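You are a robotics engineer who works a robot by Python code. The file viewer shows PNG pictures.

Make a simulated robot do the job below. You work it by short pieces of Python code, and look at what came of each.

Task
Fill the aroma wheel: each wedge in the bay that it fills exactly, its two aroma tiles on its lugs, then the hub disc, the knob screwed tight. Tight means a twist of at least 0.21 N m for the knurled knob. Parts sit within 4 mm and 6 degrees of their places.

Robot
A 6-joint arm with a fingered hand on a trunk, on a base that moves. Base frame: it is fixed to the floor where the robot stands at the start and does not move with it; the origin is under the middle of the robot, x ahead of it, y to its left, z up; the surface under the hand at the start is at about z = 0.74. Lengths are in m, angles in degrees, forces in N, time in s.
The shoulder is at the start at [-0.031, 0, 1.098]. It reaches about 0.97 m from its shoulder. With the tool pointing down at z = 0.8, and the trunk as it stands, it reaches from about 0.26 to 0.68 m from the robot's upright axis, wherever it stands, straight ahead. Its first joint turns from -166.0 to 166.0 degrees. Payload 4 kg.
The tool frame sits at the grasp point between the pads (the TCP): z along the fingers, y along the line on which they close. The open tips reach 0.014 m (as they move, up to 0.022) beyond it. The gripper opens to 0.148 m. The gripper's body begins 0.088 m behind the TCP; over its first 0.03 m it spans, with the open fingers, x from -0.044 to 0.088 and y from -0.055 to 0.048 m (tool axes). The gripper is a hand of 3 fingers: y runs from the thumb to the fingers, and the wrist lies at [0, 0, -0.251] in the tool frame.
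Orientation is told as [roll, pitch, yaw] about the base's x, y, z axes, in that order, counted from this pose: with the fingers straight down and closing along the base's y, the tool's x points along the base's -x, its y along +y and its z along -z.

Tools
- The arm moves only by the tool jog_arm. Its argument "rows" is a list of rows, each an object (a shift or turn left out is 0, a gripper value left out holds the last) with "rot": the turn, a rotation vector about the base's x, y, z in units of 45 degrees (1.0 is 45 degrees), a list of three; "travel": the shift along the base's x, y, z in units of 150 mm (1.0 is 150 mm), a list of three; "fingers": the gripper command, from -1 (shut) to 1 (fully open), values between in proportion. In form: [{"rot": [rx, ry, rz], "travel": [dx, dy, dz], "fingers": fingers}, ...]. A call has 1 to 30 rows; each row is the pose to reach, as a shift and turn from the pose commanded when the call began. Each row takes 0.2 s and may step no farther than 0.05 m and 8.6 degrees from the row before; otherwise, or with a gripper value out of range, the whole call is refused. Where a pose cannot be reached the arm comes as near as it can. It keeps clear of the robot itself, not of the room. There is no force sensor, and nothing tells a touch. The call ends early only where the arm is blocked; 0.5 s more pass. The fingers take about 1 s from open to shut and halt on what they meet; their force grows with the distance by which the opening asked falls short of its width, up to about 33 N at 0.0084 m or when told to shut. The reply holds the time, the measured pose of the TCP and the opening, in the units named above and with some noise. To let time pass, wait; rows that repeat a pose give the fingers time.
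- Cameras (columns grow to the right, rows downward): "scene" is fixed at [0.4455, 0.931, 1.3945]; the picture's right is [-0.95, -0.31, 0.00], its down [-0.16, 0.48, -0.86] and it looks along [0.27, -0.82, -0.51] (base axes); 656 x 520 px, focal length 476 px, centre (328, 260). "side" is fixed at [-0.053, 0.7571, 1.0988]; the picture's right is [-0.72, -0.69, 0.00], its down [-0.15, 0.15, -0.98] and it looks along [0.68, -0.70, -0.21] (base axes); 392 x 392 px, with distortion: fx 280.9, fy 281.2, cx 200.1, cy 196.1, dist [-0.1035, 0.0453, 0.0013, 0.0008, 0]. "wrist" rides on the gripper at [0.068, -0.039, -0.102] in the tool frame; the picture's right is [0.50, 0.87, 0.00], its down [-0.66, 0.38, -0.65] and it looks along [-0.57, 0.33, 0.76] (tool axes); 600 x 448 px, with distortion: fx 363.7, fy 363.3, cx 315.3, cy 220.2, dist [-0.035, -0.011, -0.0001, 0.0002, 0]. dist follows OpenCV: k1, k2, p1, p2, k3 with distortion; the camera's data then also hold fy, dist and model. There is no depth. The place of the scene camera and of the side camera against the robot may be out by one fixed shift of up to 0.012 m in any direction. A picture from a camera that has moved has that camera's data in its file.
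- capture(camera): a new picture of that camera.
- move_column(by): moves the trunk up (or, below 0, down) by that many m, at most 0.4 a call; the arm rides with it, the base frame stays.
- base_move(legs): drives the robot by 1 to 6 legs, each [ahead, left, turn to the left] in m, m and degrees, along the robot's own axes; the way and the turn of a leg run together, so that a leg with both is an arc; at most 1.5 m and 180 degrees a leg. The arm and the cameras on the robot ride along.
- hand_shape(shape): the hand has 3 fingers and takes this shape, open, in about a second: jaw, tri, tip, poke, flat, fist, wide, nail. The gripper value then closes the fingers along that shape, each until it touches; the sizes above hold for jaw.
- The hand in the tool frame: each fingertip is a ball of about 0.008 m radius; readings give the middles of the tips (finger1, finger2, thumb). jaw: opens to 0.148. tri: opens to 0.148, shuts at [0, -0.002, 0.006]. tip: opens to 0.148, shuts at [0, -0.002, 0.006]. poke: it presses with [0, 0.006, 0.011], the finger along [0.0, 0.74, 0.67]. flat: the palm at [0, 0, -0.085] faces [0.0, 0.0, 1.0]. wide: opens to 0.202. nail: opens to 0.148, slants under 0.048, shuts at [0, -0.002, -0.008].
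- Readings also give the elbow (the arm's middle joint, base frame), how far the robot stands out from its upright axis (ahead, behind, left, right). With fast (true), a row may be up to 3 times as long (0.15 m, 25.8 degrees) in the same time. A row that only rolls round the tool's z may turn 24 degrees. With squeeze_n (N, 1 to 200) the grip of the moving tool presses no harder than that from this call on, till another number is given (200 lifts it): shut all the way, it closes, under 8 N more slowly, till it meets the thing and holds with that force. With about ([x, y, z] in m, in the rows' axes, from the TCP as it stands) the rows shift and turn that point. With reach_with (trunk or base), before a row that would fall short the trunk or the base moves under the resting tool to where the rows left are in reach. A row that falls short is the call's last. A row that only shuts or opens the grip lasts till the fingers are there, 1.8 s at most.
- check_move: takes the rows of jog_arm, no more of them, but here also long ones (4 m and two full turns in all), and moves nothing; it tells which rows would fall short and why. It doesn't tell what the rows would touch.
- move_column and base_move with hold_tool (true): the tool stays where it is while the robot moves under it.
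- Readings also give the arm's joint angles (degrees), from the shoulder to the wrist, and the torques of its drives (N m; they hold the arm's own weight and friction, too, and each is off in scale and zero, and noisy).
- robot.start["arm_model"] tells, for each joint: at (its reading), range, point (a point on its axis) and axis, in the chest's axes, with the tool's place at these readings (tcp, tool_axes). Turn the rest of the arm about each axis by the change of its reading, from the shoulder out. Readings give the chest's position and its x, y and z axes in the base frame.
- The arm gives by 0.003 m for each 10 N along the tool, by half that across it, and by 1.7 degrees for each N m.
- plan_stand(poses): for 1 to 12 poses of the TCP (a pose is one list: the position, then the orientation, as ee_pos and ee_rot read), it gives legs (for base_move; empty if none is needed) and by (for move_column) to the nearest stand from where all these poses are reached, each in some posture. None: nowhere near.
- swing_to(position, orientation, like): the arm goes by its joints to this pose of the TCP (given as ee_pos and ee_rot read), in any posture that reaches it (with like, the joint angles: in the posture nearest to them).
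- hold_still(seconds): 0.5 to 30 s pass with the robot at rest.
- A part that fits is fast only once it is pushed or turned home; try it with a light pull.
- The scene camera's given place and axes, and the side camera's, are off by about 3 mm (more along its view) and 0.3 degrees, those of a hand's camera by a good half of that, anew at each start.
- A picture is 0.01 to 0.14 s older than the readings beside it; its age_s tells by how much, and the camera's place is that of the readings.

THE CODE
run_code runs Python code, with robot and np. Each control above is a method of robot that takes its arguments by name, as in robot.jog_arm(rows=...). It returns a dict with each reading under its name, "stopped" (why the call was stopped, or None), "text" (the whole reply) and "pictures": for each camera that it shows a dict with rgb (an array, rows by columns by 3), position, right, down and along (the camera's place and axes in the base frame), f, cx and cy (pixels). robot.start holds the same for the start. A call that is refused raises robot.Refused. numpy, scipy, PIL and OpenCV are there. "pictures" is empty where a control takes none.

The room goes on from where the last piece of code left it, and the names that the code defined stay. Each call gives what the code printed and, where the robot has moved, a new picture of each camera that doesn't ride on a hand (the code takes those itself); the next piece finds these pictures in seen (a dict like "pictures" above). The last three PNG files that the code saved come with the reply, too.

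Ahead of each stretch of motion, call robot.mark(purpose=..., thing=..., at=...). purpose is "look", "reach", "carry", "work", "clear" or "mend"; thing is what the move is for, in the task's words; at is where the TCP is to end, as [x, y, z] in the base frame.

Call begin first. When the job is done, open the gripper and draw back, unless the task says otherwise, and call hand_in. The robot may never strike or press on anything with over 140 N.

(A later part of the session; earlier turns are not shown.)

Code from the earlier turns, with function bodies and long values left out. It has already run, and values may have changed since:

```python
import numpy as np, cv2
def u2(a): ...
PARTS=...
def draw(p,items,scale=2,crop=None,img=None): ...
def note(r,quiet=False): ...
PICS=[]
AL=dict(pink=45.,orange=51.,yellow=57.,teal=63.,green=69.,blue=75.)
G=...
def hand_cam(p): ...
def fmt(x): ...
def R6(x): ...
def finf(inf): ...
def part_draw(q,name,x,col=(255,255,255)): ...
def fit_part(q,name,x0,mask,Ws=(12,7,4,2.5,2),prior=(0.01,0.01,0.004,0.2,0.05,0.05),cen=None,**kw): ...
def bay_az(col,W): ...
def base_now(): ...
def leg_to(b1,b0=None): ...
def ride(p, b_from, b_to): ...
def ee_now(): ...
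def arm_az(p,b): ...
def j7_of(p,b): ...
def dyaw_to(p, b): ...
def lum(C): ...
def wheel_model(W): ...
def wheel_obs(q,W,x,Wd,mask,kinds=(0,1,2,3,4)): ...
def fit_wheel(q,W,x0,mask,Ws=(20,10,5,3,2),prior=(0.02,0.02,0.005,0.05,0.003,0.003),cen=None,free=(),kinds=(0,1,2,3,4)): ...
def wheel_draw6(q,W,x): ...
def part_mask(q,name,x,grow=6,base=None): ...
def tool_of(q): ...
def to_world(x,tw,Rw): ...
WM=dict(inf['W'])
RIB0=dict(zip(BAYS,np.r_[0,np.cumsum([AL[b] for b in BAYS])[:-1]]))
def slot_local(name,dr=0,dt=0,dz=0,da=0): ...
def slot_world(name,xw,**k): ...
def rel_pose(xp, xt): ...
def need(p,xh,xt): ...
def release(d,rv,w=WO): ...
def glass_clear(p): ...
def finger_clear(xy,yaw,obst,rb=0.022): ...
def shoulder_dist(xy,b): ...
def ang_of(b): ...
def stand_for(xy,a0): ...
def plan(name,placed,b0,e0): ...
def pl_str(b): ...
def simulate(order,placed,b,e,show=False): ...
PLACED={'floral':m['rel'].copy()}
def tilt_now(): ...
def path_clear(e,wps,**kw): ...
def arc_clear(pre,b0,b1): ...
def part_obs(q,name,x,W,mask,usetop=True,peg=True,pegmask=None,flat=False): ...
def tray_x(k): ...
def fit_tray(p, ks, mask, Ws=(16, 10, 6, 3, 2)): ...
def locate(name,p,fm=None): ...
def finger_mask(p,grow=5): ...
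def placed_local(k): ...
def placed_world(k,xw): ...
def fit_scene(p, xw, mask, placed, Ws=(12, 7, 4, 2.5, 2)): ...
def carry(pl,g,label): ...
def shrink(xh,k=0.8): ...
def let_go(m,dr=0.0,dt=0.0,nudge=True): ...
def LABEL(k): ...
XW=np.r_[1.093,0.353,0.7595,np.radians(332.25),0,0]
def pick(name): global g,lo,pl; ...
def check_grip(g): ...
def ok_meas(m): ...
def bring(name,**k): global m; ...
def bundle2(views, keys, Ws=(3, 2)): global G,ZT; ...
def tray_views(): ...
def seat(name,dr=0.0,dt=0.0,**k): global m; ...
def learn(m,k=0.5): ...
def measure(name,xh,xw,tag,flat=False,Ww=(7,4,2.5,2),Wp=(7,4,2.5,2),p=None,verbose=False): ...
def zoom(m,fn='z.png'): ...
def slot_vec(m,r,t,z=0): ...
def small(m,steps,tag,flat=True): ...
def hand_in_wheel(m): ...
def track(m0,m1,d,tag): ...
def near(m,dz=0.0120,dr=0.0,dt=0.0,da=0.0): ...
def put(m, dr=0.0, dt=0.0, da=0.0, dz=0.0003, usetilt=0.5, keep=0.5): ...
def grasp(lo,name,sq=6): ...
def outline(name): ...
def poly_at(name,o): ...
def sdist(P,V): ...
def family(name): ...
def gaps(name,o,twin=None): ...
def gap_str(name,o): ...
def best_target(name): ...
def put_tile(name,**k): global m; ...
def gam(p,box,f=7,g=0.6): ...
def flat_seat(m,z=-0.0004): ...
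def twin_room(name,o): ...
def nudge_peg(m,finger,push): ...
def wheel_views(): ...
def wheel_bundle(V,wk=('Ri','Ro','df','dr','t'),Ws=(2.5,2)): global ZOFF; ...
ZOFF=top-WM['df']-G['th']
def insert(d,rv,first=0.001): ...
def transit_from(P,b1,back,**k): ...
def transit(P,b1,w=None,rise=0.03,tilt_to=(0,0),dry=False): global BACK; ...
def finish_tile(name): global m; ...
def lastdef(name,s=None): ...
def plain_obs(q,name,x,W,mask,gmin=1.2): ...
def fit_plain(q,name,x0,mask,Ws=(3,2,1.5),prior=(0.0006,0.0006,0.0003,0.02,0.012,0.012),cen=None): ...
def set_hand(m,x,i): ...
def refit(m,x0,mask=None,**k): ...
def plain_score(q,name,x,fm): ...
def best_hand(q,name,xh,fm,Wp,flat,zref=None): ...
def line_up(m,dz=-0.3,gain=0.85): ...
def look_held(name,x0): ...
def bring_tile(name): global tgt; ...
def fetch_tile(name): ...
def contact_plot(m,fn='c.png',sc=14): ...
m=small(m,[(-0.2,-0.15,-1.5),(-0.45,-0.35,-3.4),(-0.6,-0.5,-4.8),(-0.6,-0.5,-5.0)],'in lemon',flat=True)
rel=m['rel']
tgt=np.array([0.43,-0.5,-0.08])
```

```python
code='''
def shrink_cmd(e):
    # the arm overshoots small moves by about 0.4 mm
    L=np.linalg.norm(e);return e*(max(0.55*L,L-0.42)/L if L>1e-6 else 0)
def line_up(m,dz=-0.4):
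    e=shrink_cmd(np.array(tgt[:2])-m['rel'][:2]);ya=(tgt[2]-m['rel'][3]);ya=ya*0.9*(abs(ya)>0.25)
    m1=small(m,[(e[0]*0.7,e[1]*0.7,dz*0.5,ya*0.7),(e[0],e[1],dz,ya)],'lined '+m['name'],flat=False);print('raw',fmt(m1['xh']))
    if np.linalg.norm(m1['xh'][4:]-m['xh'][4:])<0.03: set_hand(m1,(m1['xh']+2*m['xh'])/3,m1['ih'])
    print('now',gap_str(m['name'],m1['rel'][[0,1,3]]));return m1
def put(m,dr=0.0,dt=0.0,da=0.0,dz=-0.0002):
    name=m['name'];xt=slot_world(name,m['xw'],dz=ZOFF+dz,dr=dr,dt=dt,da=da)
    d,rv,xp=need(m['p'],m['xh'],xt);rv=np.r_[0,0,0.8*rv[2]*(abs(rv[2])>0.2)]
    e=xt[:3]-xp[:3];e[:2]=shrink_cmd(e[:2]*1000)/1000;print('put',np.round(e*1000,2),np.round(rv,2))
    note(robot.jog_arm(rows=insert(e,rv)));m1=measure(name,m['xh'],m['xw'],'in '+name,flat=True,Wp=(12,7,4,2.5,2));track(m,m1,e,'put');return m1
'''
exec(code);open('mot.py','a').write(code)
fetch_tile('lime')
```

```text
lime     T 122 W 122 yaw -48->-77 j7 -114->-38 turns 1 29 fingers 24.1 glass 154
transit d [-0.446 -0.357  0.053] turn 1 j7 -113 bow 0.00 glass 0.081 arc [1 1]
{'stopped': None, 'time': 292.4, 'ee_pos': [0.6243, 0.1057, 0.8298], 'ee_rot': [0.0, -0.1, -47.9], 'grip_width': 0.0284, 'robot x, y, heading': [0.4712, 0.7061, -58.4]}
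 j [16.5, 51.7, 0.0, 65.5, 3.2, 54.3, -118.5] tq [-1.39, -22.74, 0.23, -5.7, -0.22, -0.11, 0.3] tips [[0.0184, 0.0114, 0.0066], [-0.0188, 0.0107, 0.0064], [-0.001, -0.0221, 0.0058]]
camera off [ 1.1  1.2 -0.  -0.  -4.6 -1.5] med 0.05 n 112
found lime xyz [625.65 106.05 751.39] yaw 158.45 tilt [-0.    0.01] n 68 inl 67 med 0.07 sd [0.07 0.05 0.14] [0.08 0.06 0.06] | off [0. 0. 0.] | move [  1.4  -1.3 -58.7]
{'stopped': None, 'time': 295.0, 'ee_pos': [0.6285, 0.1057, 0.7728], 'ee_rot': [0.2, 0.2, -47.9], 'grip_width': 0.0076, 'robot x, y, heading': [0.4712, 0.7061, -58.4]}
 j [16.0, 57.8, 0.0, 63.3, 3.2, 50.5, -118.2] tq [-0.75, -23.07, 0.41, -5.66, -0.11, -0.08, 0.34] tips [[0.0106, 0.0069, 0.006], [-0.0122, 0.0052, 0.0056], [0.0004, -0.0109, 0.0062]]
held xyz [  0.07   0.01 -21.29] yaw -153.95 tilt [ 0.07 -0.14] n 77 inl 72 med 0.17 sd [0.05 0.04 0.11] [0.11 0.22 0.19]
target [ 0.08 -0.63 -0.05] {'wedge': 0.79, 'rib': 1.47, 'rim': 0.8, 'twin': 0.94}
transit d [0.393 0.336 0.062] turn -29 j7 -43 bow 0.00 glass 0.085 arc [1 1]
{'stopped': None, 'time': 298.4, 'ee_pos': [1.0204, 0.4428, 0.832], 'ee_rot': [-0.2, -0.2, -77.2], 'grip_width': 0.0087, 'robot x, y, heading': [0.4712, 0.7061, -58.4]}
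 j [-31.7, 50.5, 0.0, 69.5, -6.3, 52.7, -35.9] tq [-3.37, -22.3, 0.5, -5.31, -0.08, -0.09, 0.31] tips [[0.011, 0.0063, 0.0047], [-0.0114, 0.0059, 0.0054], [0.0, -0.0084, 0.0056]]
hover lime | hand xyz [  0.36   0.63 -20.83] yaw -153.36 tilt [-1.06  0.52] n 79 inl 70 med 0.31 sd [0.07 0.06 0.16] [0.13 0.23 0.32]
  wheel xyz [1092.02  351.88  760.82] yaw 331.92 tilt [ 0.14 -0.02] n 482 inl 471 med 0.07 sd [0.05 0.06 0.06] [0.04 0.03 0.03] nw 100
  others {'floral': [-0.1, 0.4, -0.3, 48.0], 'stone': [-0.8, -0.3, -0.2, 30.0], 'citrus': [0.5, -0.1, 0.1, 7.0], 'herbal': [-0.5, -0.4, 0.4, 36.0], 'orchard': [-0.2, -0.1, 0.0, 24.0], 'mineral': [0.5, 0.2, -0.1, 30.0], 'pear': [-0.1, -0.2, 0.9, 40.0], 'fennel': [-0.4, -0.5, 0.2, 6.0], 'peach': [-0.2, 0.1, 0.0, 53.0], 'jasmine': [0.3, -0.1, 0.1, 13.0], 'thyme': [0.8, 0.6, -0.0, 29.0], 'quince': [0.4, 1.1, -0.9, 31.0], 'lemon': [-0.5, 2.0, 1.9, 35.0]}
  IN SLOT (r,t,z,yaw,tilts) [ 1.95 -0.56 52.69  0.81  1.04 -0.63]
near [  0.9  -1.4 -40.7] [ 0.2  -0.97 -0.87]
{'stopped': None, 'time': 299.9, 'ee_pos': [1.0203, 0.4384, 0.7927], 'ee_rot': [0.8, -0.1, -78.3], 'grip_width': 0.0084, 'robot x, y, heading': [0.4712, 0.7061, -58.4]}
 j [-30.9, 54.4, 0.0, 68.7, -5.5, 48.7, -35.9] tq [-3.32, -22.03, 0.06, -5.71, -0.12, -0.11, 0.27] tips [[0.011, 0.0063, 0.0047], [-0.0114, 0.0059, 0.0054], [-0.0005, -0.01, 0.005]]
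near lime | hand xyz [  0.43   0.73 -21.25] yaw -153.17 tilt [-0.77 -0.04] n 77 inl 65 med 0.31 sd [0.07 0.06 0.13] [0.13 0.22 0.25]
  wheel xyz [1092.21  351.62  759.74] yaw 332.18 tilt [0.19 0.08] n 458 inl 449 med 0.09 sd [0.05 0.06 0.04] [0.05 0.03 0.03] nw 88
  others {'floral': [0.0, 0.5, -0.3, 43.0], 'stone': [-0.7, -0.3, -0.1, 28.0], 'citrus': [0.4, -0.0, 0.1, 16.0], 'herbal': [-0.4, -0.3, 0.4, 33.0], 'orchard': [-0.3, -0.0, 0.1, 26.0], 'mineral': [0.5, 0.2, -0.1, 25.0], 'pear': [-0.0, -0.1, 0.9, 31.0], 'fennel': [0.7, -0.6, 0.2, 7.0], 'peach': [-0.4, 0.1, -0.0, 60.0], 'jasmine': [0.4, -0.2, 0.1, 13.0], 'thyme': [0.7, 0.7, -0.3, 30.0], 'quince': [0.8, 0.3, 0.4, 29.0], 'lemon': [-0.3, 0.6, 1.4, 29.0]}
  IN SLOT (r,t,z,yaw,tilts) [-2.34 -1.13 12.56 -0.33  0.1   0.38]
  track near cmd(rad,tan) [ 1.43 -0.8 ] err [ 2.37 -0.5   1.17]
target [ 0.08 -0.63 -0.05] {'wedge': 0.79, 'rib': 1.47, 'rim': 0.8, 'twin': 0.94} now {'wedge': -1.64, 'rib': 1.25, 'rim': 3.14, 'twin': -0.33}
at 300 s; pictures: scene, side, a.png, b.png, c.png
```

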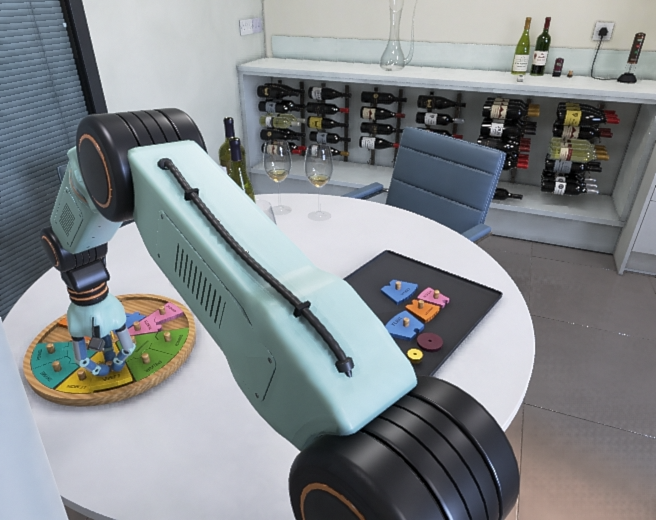

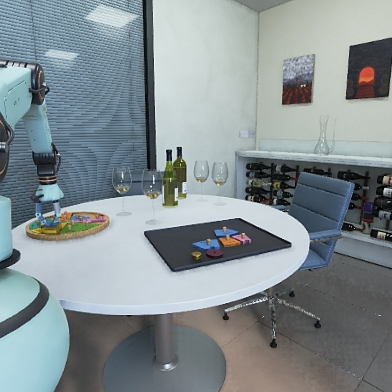

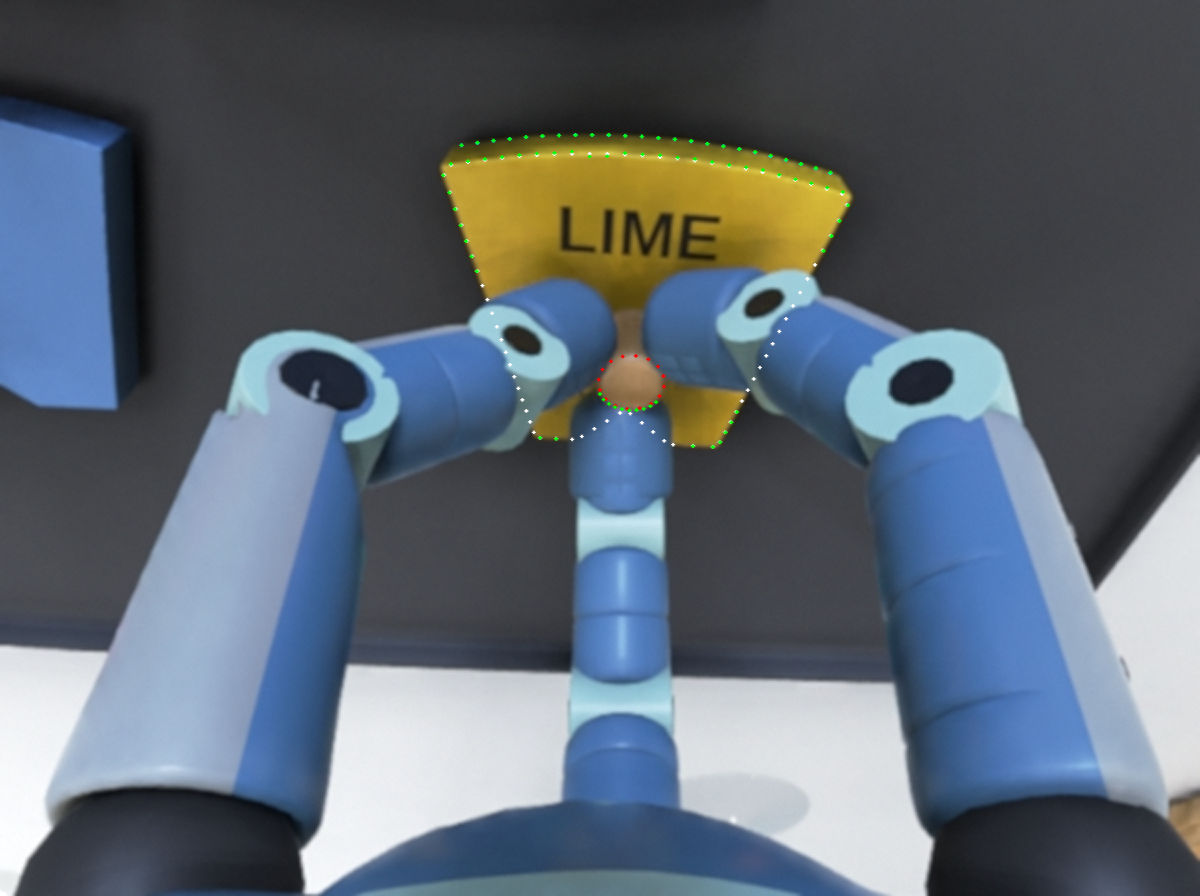

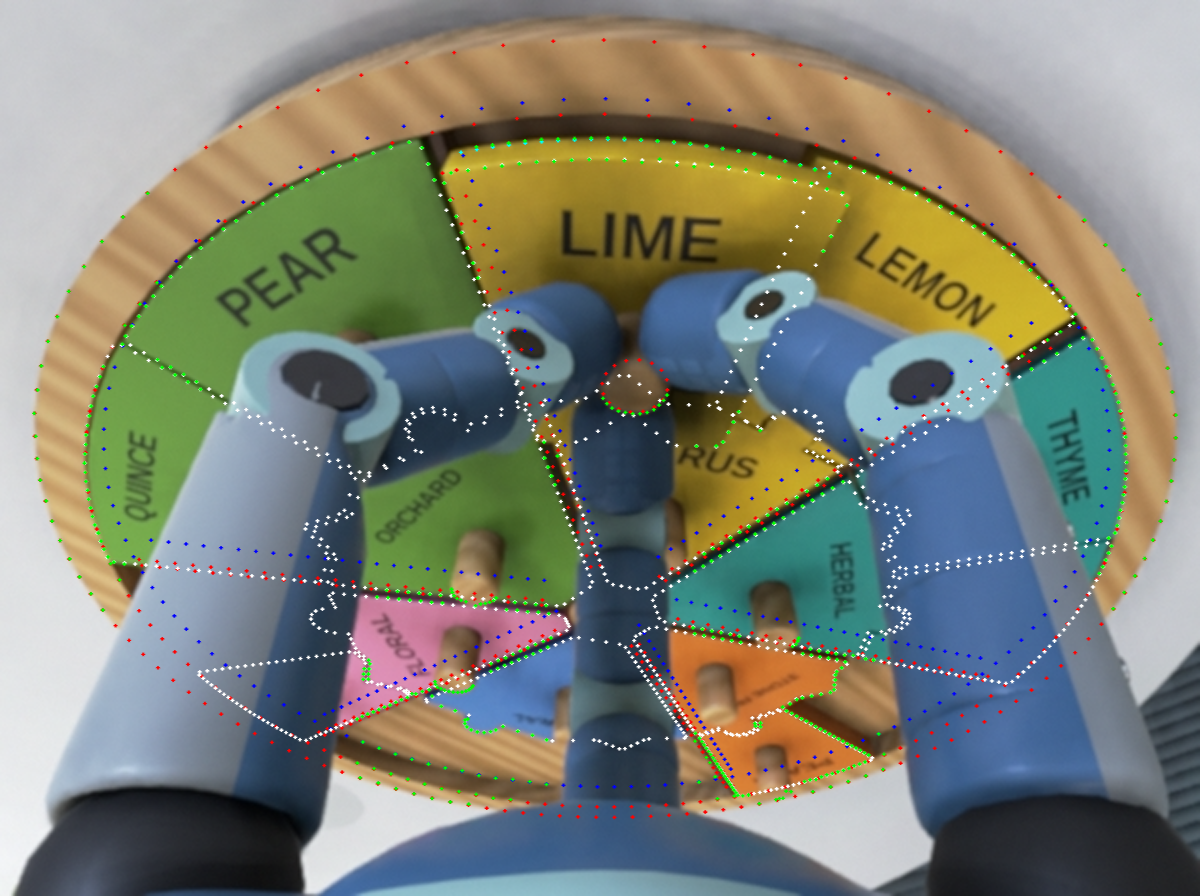

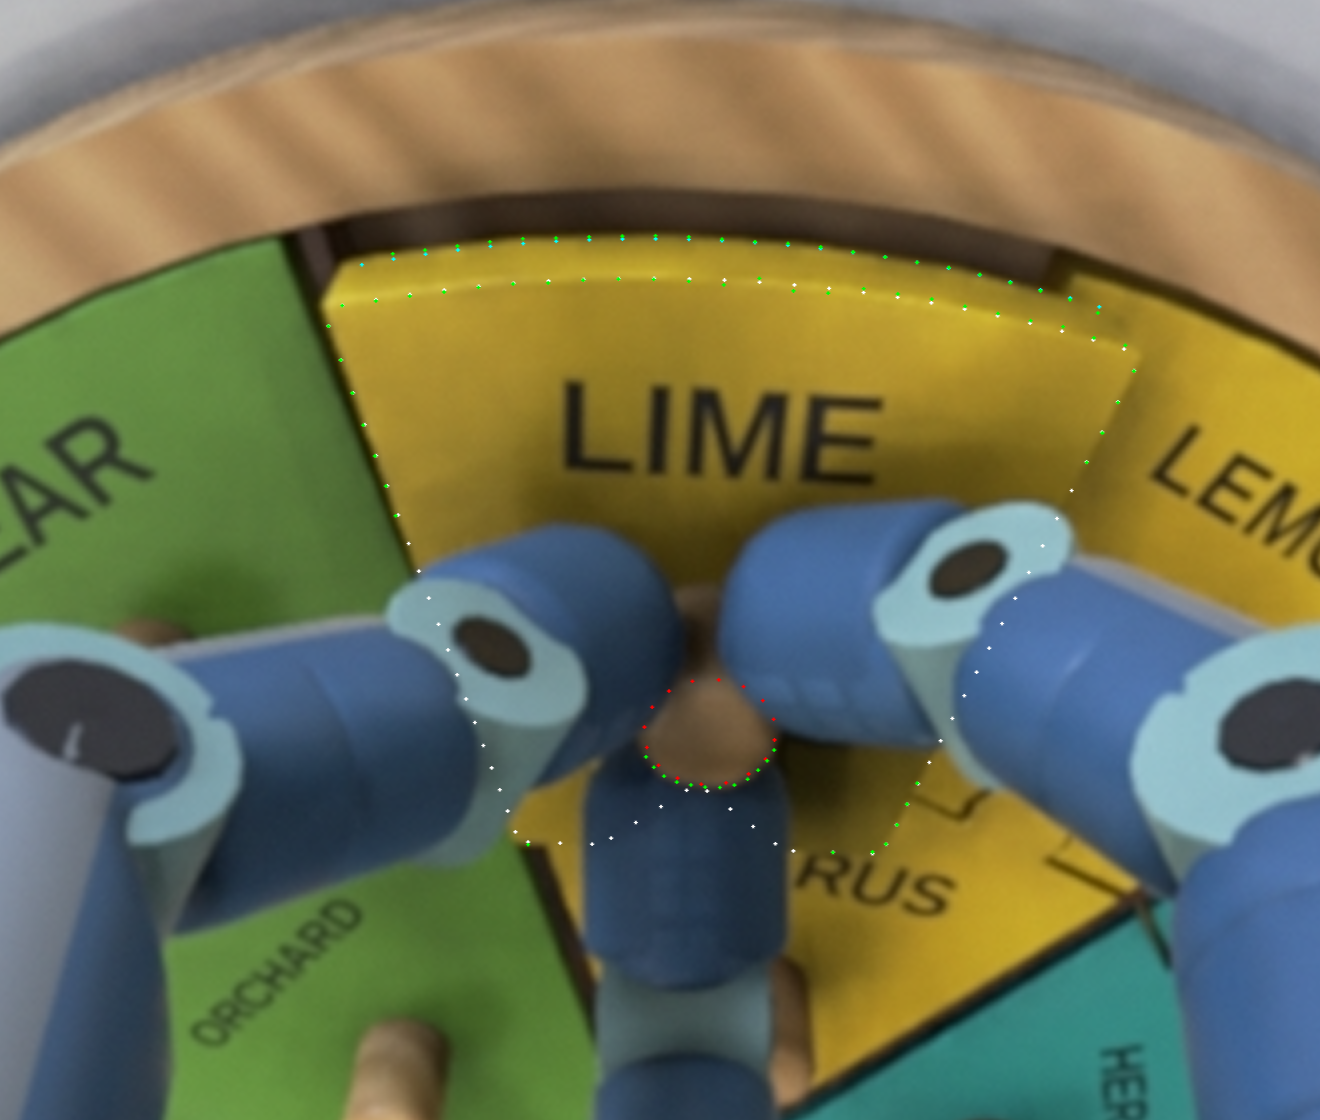

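```python
print(PLACED['lemon'],PLACED['citrus'])
ims=[]
for pp in PICS[-2:]:
    fm=finger_mask(pp);mk=part_mask(hand_cam(pp),'lime',m['xh'],2,fm)
    xw,iw=fit_scene(pp,m['xw'],mk,[k for k in PLACED if k!='lemon'])
    for o in ([0.85,-0.33,-0.05],[-0.3,0.6,1.4]):
        x0=slot_world('lemon',xw,dr=o[0]/1000,dt=o[1]/1000,da=o[2],dz=ZOFF)
        for pr in ((0.003,0.003,0.00002,0.05,0.0003,0.0003),(0.003,0.003,0.003,0.05,0.05,0.05)):
            x,i=fit_part(pp,'lemon',x0,mk,Ws=(6,4,2.5,2),prior=pr,flat=True,peg=False);print(pp['tag'],np.round(rel_pose(x,slot_world('lemon',xw,dz=ZOFF)),2),finf(i))
    x0=slot_world('lemon',xw,dr=0.00085,dt=-0.00033,da=-0.05,dz=ZOFF)
    ims.append(draw(pp,part_draw(pp,'lemon',x0)[:1]+wheel_draw6(pp,WM,xw),6,(360,50,580,270)))
ims[0].save('a.png');ims[1].save('b.png')
```

```text
[ 0.85143943 -0.33397712 -0.09856336 -0.05100928 -0.00239273 -0.00103491] [ 0.46767473 -0.73141654 -0.24008816  0.05394244 -0.18074949  0.04294055]
hover lime [-0.46  1.96  0.01  2.02 -0.   -0.  ] n 36 inl 35 med 0.07 sd [0.09 0.06 0.02] [0.15 0.02 0.02]
hover lime [-0.52  0.99 -1.81  2.59 -1.22 -0.75] n 36 inl 30 med 0.12 sd [1.47 0.13 2.71] [0.47 0.91 1.77]
hover lime [-0.48  1.99  0.    1.95 -0.   -0.  ] n 36 inl 36 med 0.06 sd [0.08 0.05 0.02] [0.13 0.02 0.02]
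hover lime [-0.44  2.17  0.23  1.95  0.07 -0.17] n 36 inl 36 med 0.05 sd [1.16 0.09 2.13] [0.28 0.68 1.37]
near lime [-0.32  0.66  0.    1.27  0.   -0.  ] n 29 inl 29 med 0.10 sd [0.09 0.04 0.02] [0.1  0.02 0.02]
near lime [-0.44  1.15 -0.83  1.86  0.01  0.1 ] n 29 inl 29 med 0.06 sd [2.03 0.14 2.46] [0.52 1.07 1.46]
near lime [-0.35  1.93 -0.    1.95  0.    0.  ] n 29 inl 29 med 0.09 sd [0.08 0.04 0.02] [0.09 0.02 0.02]
near lime [ 0.38  1.81 -1.97  0.35  2.31 -7.64] n 29 inl 28 med 0.09 sd [2.5  0.17 3.02] [0.6  1.16 1.5 ]
at 300 s; pictures: a.png, b.png
```

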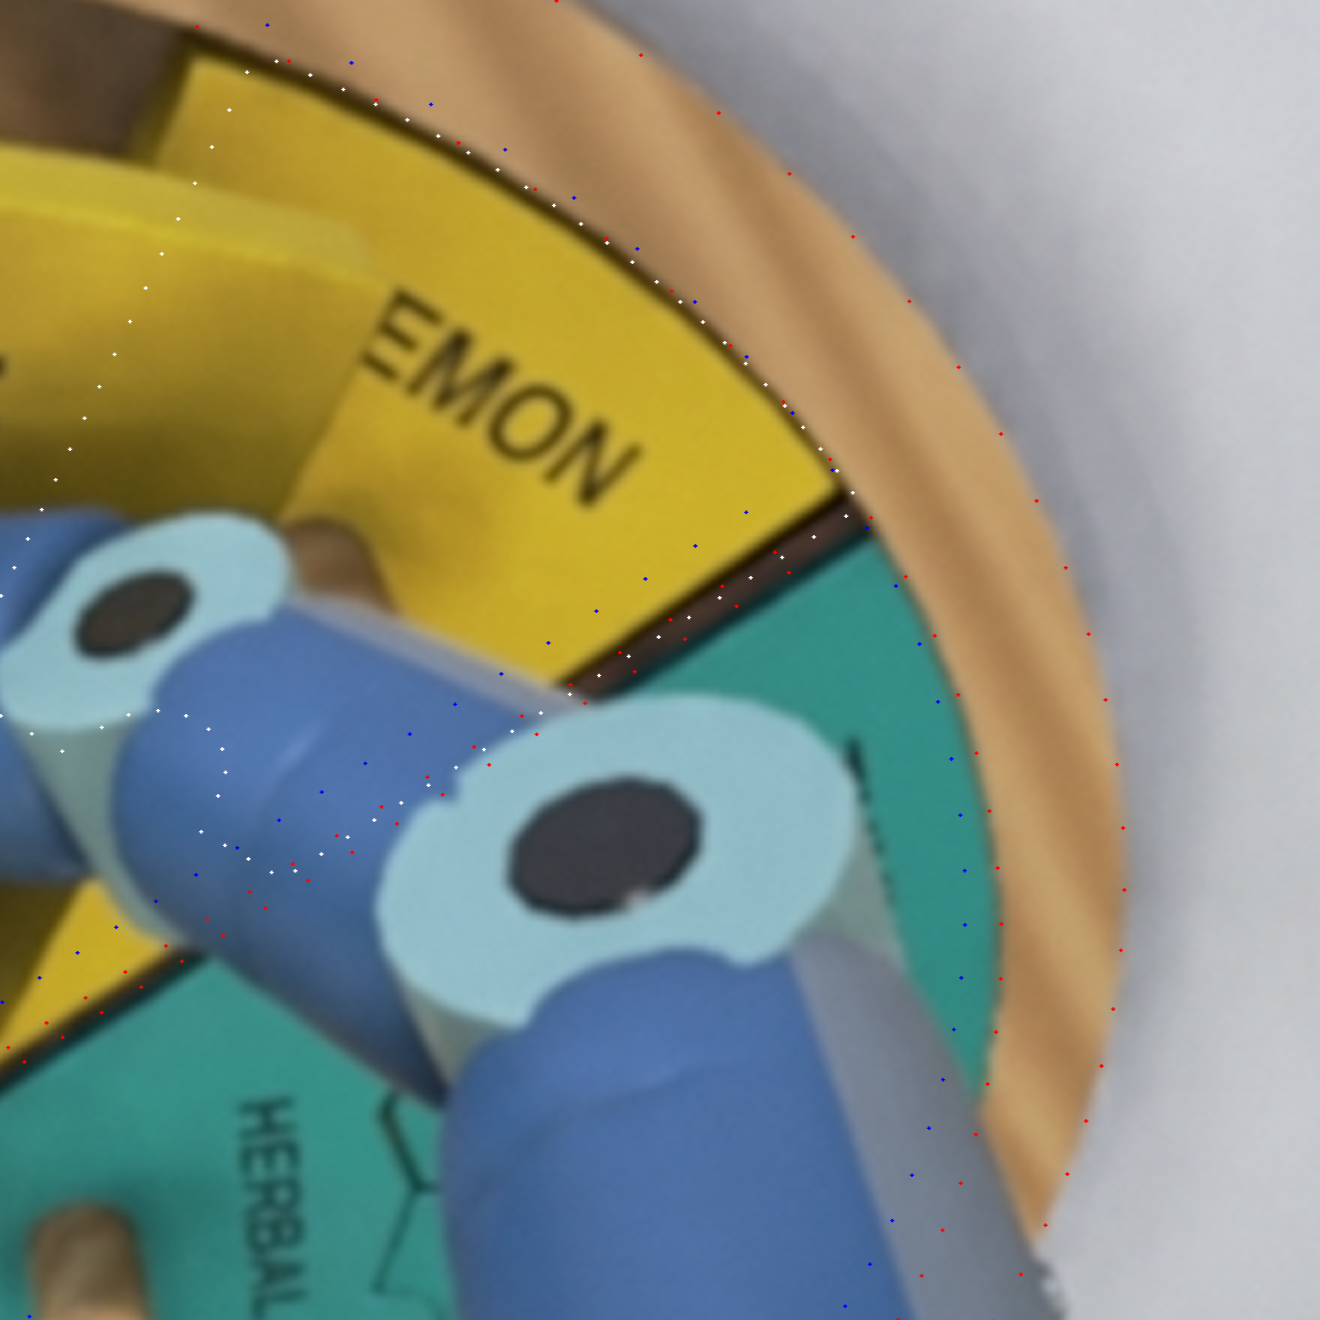

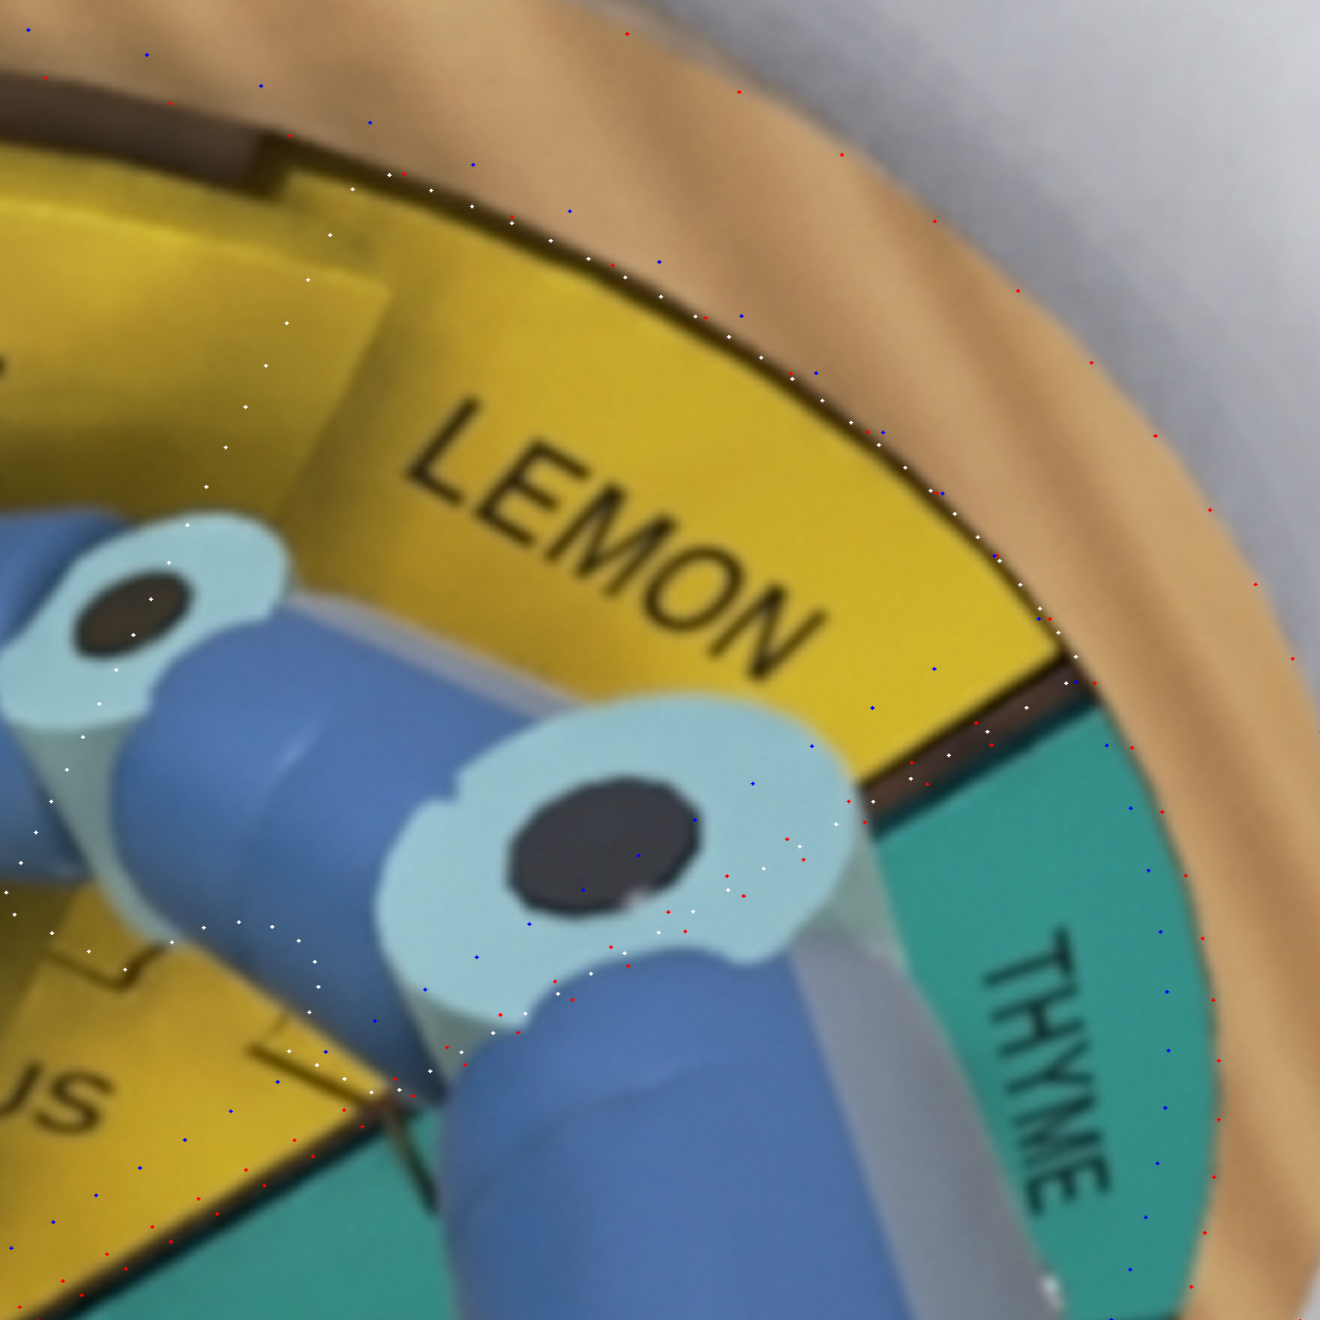

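```python
PLACED['lemon']=np.array([-0.42,1.97,0,1.96,0,0]);PLACED['citrus'][:2]=[0.4,-0.05]
ot=best_target('lime');print(ot,gap_str('lime',ot),gap_str('lemon',PLACED['lemon'][[0,1,3]]))
# geometry of a push on the lemon's peg with the lime's side
V=poly_at('lime',m['rel'][[0,1,3]]);pk=placed_local('lemon')[:2]*1000
ab=np.radians(RIB0['yellow' if 'yellow' in RIB0 else PARTS['lime'][0]]+AL[PARTS['lime'][0]]/2);n=-u2(ab+np.pi/2)
side=V[np.argsort(-(V@n))[:12]];print(np.round(side@n,2),np.round(side@u2(ab),1),'peg',pk@n,pk@u2(ab),G['pr'])
xl=slot_local('lime',dr=m['rel'][0]/1000,dt=m['rel'][1]/1000);print('lime peg',xl[:2]@n*1000,xl[:2]@u2(ab)*1000)
for o in ([0.6,-0.9,-0.1],[0.85,-0.33,-0.05]):
    x=slot_local('lemon',dr=o[0]/1000,dt=o[1]/1000);print(o,x[:2]@n*1000,gap_str('lemon',o))
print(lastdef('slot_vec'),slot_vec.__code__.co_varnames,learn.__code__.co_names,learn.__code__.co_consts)
```

```text
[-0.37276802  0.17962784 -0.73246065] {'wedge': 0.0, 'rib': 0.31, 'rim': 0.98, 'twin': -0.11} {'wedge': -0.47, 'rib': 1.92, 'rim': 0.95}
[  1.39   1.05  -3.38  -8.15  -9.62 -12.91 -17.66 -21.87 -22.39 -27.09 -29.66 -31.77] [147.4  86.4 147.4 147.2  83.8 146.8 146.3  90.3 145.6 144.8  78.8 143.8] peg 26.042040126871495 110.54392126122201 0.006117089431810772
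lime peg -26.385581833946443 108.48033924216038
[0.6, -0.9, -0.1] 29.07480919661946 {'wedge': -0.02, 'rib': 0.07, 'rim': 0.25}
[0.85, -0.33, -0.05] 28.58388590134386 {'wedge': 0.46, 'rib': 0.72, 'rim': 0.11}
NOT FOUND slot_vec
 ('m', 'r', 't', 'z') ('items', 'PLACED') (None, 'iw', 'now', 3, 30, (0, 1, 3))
at 300 s; pictures: none, as the robot has not moved
```

```python
tw,Rw=tool_of(m['p']);Rwh=R6(m['xw']);nW=Rwh@np.r_[n,0];aW=Rwh@np.r_[u2(ab),0];nW[2]=0;aW[2]=0
robot.mark(purpose='mend',thing=LABEL('lemon'),at=[float(a) for a in tw+nW*0.022+aW*0.002])
st=[(4,0.5),(11,1.3),(16.5,1.9),(19,2),(20.6,2),(21.7,2),(22.1,2),(22.1,2)]
note(robot.jog_arm(rows=[{'travel':list((nW*a+aW*b)/1000/0.15),'fingers':-1.0} for a,b in st]))
m0=m
PLACED['lemon']=np.array([0.5,-0.7,0,0,0,0]);PLACED['citrus'][:2]=[0.4,-0.5]
m=measure('lime',m['xh'],m['xw'],'push lemon');m['im'].save('a.png')
pp=m['p'];mk=part_mask(hand_cam(pp),'lime',m['xh'],2,finger_mask(pp));x0=slot_world('lemon',m['xw'],dr=0.0005,dt=-0.0007,dz=ZOFF)
draw(pp,part_draw(pp,'lemon',x0)[:1]+wheel_draw6(pp,WM,m['xw']),6,(330,50,550,270)).save('b.png')
```

```text
{'stopped': None, 'time': 301.6, 'ee_pos': [1.0388, 0.45, 0.7929], 'ee_rot': [0.7, 0.0, -78.2], 'grip_width': 0.0084, 'robot x, y, heading': [0.4712, 0.7061, -58.4]}
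 j [-32.6, 56.4, 0.0, 64.6, -5.6, 51.0, -34.4] tq [-4.1, -23.22, 0.36, -5.68, -0.01, -0.2, 0.3] tips [[0.011, 0.0063, 0.0047], [-0.0114, 0.0059, 0.0054], [-0.0005, -0.01, 0.005]]
push lemon | hand xyz [  0.3    0.19 -20.34] yaw -153.83 tilt [-0.59 -1.69] n 62 inl 56 med 0.14 sd [0.09 0.06 0.21] [0.21 0.4  0.41]
  wheel xyz [1093.47  351.81  759.85] yaw 332.35 tilt [0.21 0.06] n 470 inl 465 med 0.09 sd [0.04 0.05 0.04] [0.03 0.03 0.02] nw 86
  others {'floral': [0.0, 0.5, -0.3, 38.0], 'stone': [-0.7, -0.3, -0.2, 21.0], 'citrus': [-0.2, -0.0, -0.1, 26.0], 'herbal': [-0.4, -0.1, 0.2, 37.0], 'orchard': [-0.1, -0.0, -0.0, 30.0], 'mineral': [0.7, 0.2, -0.1, 36.0], 'pear': [-0.0, -0.2, 0.9, 52.0], 'fennel': [-0.4, -0.5, 0.2, 11.0], 'peach': [-0.4, 0.1, 0.0, 35.0], 'thyme': [0.9, 0.5, -0.1, 36.0], 'quince': [0.5, 0.4, 0.6, 38.0], 'lemon': [0.3, -0.6, -0.0, 24.0]}
  IN SLOT (r,t,z,yaw,tilts) [ -5.09 -22.02  12.76  -0.99   0.74   1.89]
at 302 s; pictures: scene, side, a.png, b.png
```

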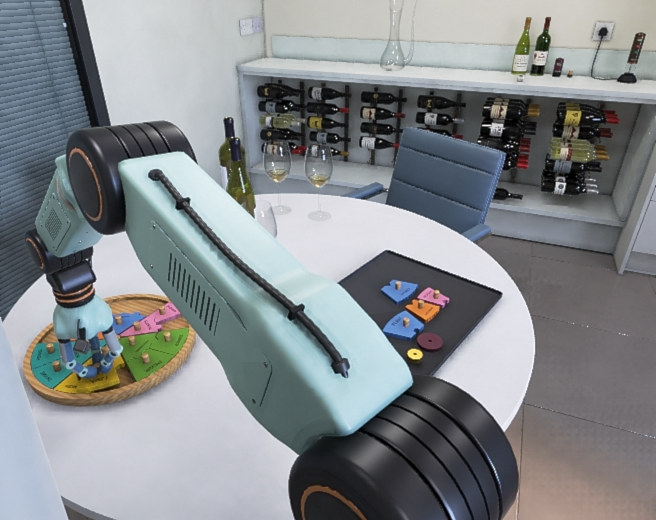

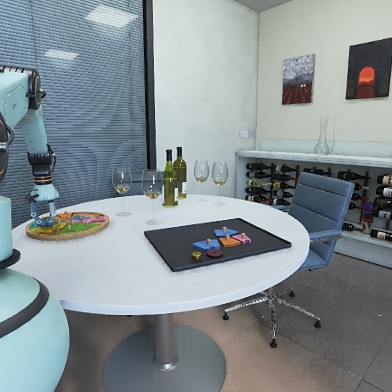

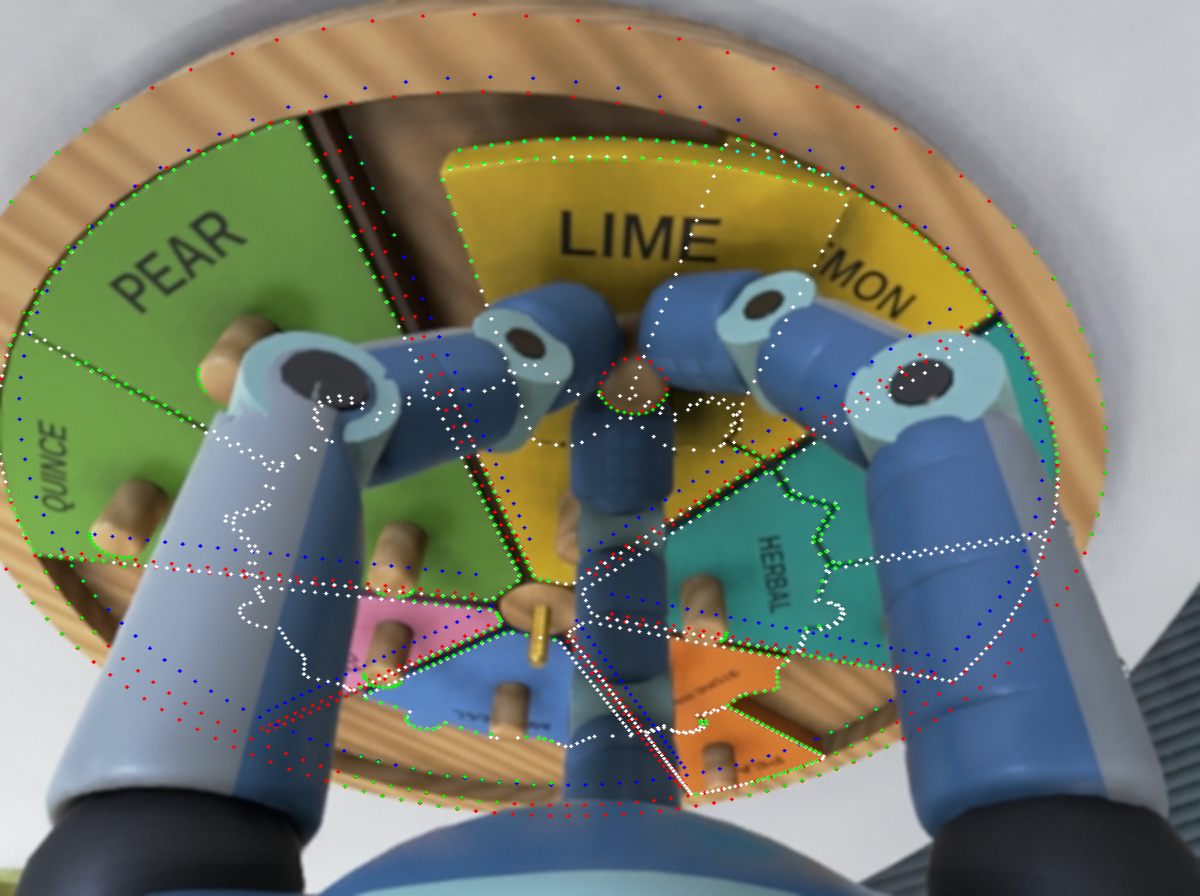

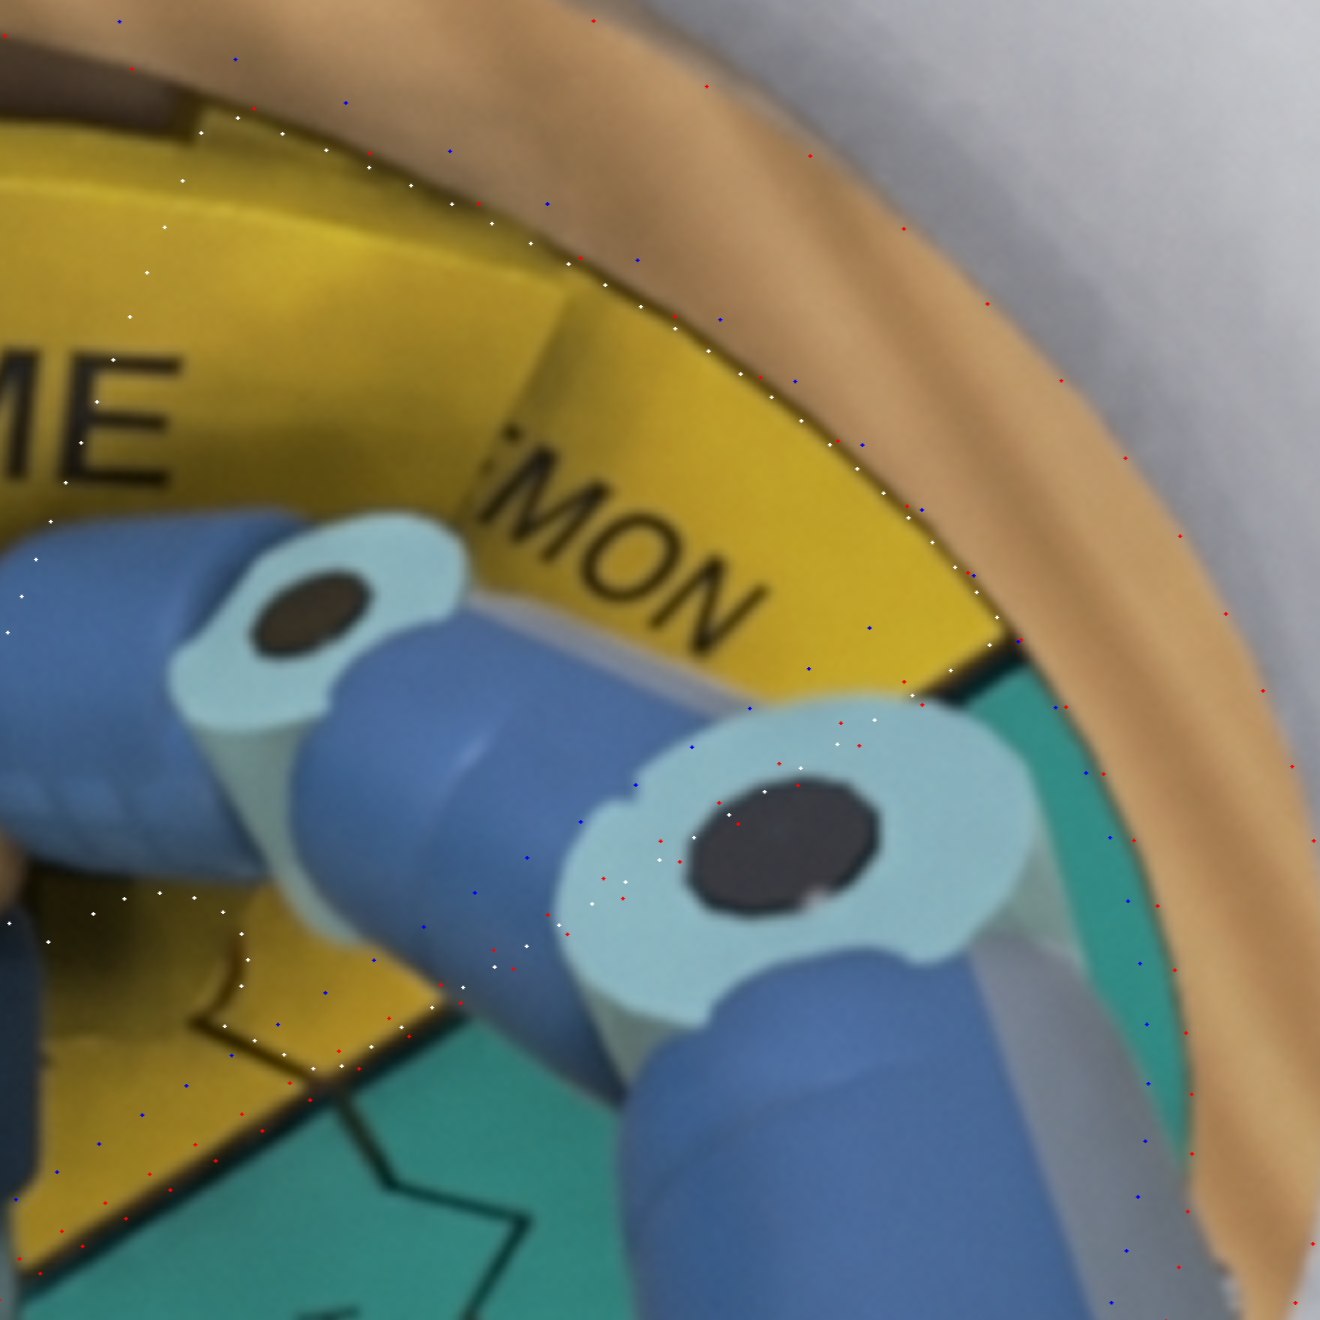

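```python
PLACED['lemon']=np.array([0.3,-0.6,0,0,0,0]);PLACED['citrus'][[0,1,3]]=[-0.1,-0.05,-0.1]
tgt=best_target('lime');print(tgt,gap_str('lime',tgt))
set_hand(m,(m0['xh']*2+m['xh'])/3,m['ih'])
e=tgt[:2]-m['rel'][:2];e=e*(1-0.7/np.linalg.norm(e));ya=tgt[2]-m['rel'][3];xs=slot_world('lime',XW)
robot.mark(purpose='carry',thing=LABEL('lime'),at=[float(xs[0]),float(xs[1]),0.78])
m=small(m,[(e[0]*a,e[1]*a,-1.1*a,ya*a) for a in (0.15,0.5,0.82,0.96,1,1)],'near lime 2',flat=False);m['im'].save('b.png');zoom(m,'c.png')
learn(m);tgt=best_target('lime');print('target',np.round(tgt,2),gap_str('lime',tgt),'now',gap_str('lime',m['rel'][[0,1,3]]))
```

```text
[-0.05401837 -0.24269838 -0.12060576] {'wedge': 1.01, 'rib': 1.04, 'rim': 1.03, 'twin': 1.32}
  IN SLOT [ -5.33 -22.3   12.16  -0.54   0.34   0.86]
{'stopped': None, 'time': 302.9, 'ee_pos': [1.0211, 0.4418, 0.7925], 'ee_rot': [0.7, -0.1, -77.5], 'grip_width': 0.0085, 'robot x, y, heading': [0.4712, 0.7061, -58.4]}
 j [-31.1, 54.2, 0.0, 69.3, -5.5, 48.3, -36.3] tq [-4.0, -22.1, 0.28, -5.42, -0.1, 0.07, 0.37] tips [[0.011, 0.0063, 0.0047], [-0.0114, 0.0059, 0.0054], [-0.0005, -0.01, 0.005]]
near lime 2 | hand xyz [  0.22   0.43 -20.41] yaw -153.47 tilt [-0.11 -1.25] n 67 inl 62 med 0.15 sd [0.08 0.06 0.22] [0.18 0.41 0.34]
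  wheel xyz [1093.01  351.61  760.31] yaw 332.21 tilt [0.24 0.13] n 478 inl 466 med 0.08 sd [0.04 0.06 0.04] [0.04 0.03 0.03] nw 90
  others {'floral': [0.1, 0.5, -0.3, 40.0], 'stone': [-0.6, -0.2, -0.2, 26.0], 'citrus': [-0.4, -0.0, -0.1, 23.0], 'herbal': [-0.4, -0.3, 0.4, 34.0], 'orchard': [-0.2, -0.0, 0.1, 31.0], 'mineral': [0.6, 0.2, -0.1, 28.0], 'pear': [-0.0, -0.0, 0.9, 38.0], 'fennel': [-0.4, -0.5, 0.2, 6.0], 'peach': [-0.3, 0.1, 0.1, 59.0], 'jasmine': [0.3, -0.3, 0.1, 9.0], 'thyme': [0.8, 0.7, -0.3, 30.0], 'quince': [0.3, 0.9, -0.7, 32.0], 'lemon': [0.2, -0.6, -0.1, 32.0]}
  IN SLOT (r,t,z,yaw,tilts) [ 0.22 -1.91 12.22 -0.09  0.01  1.78]
target [-0.05 -0.24 -0.12] {'wedge': 1.01, 'rib': 1.04, 'rim': 1.03, 'twin': 1.33} now {'wedge': 0.09, 'rib': 2.73, 'rim': 0.36, 'twin': -0.19}
at 303 s; pictures: scene, side, b.png, c.png
```

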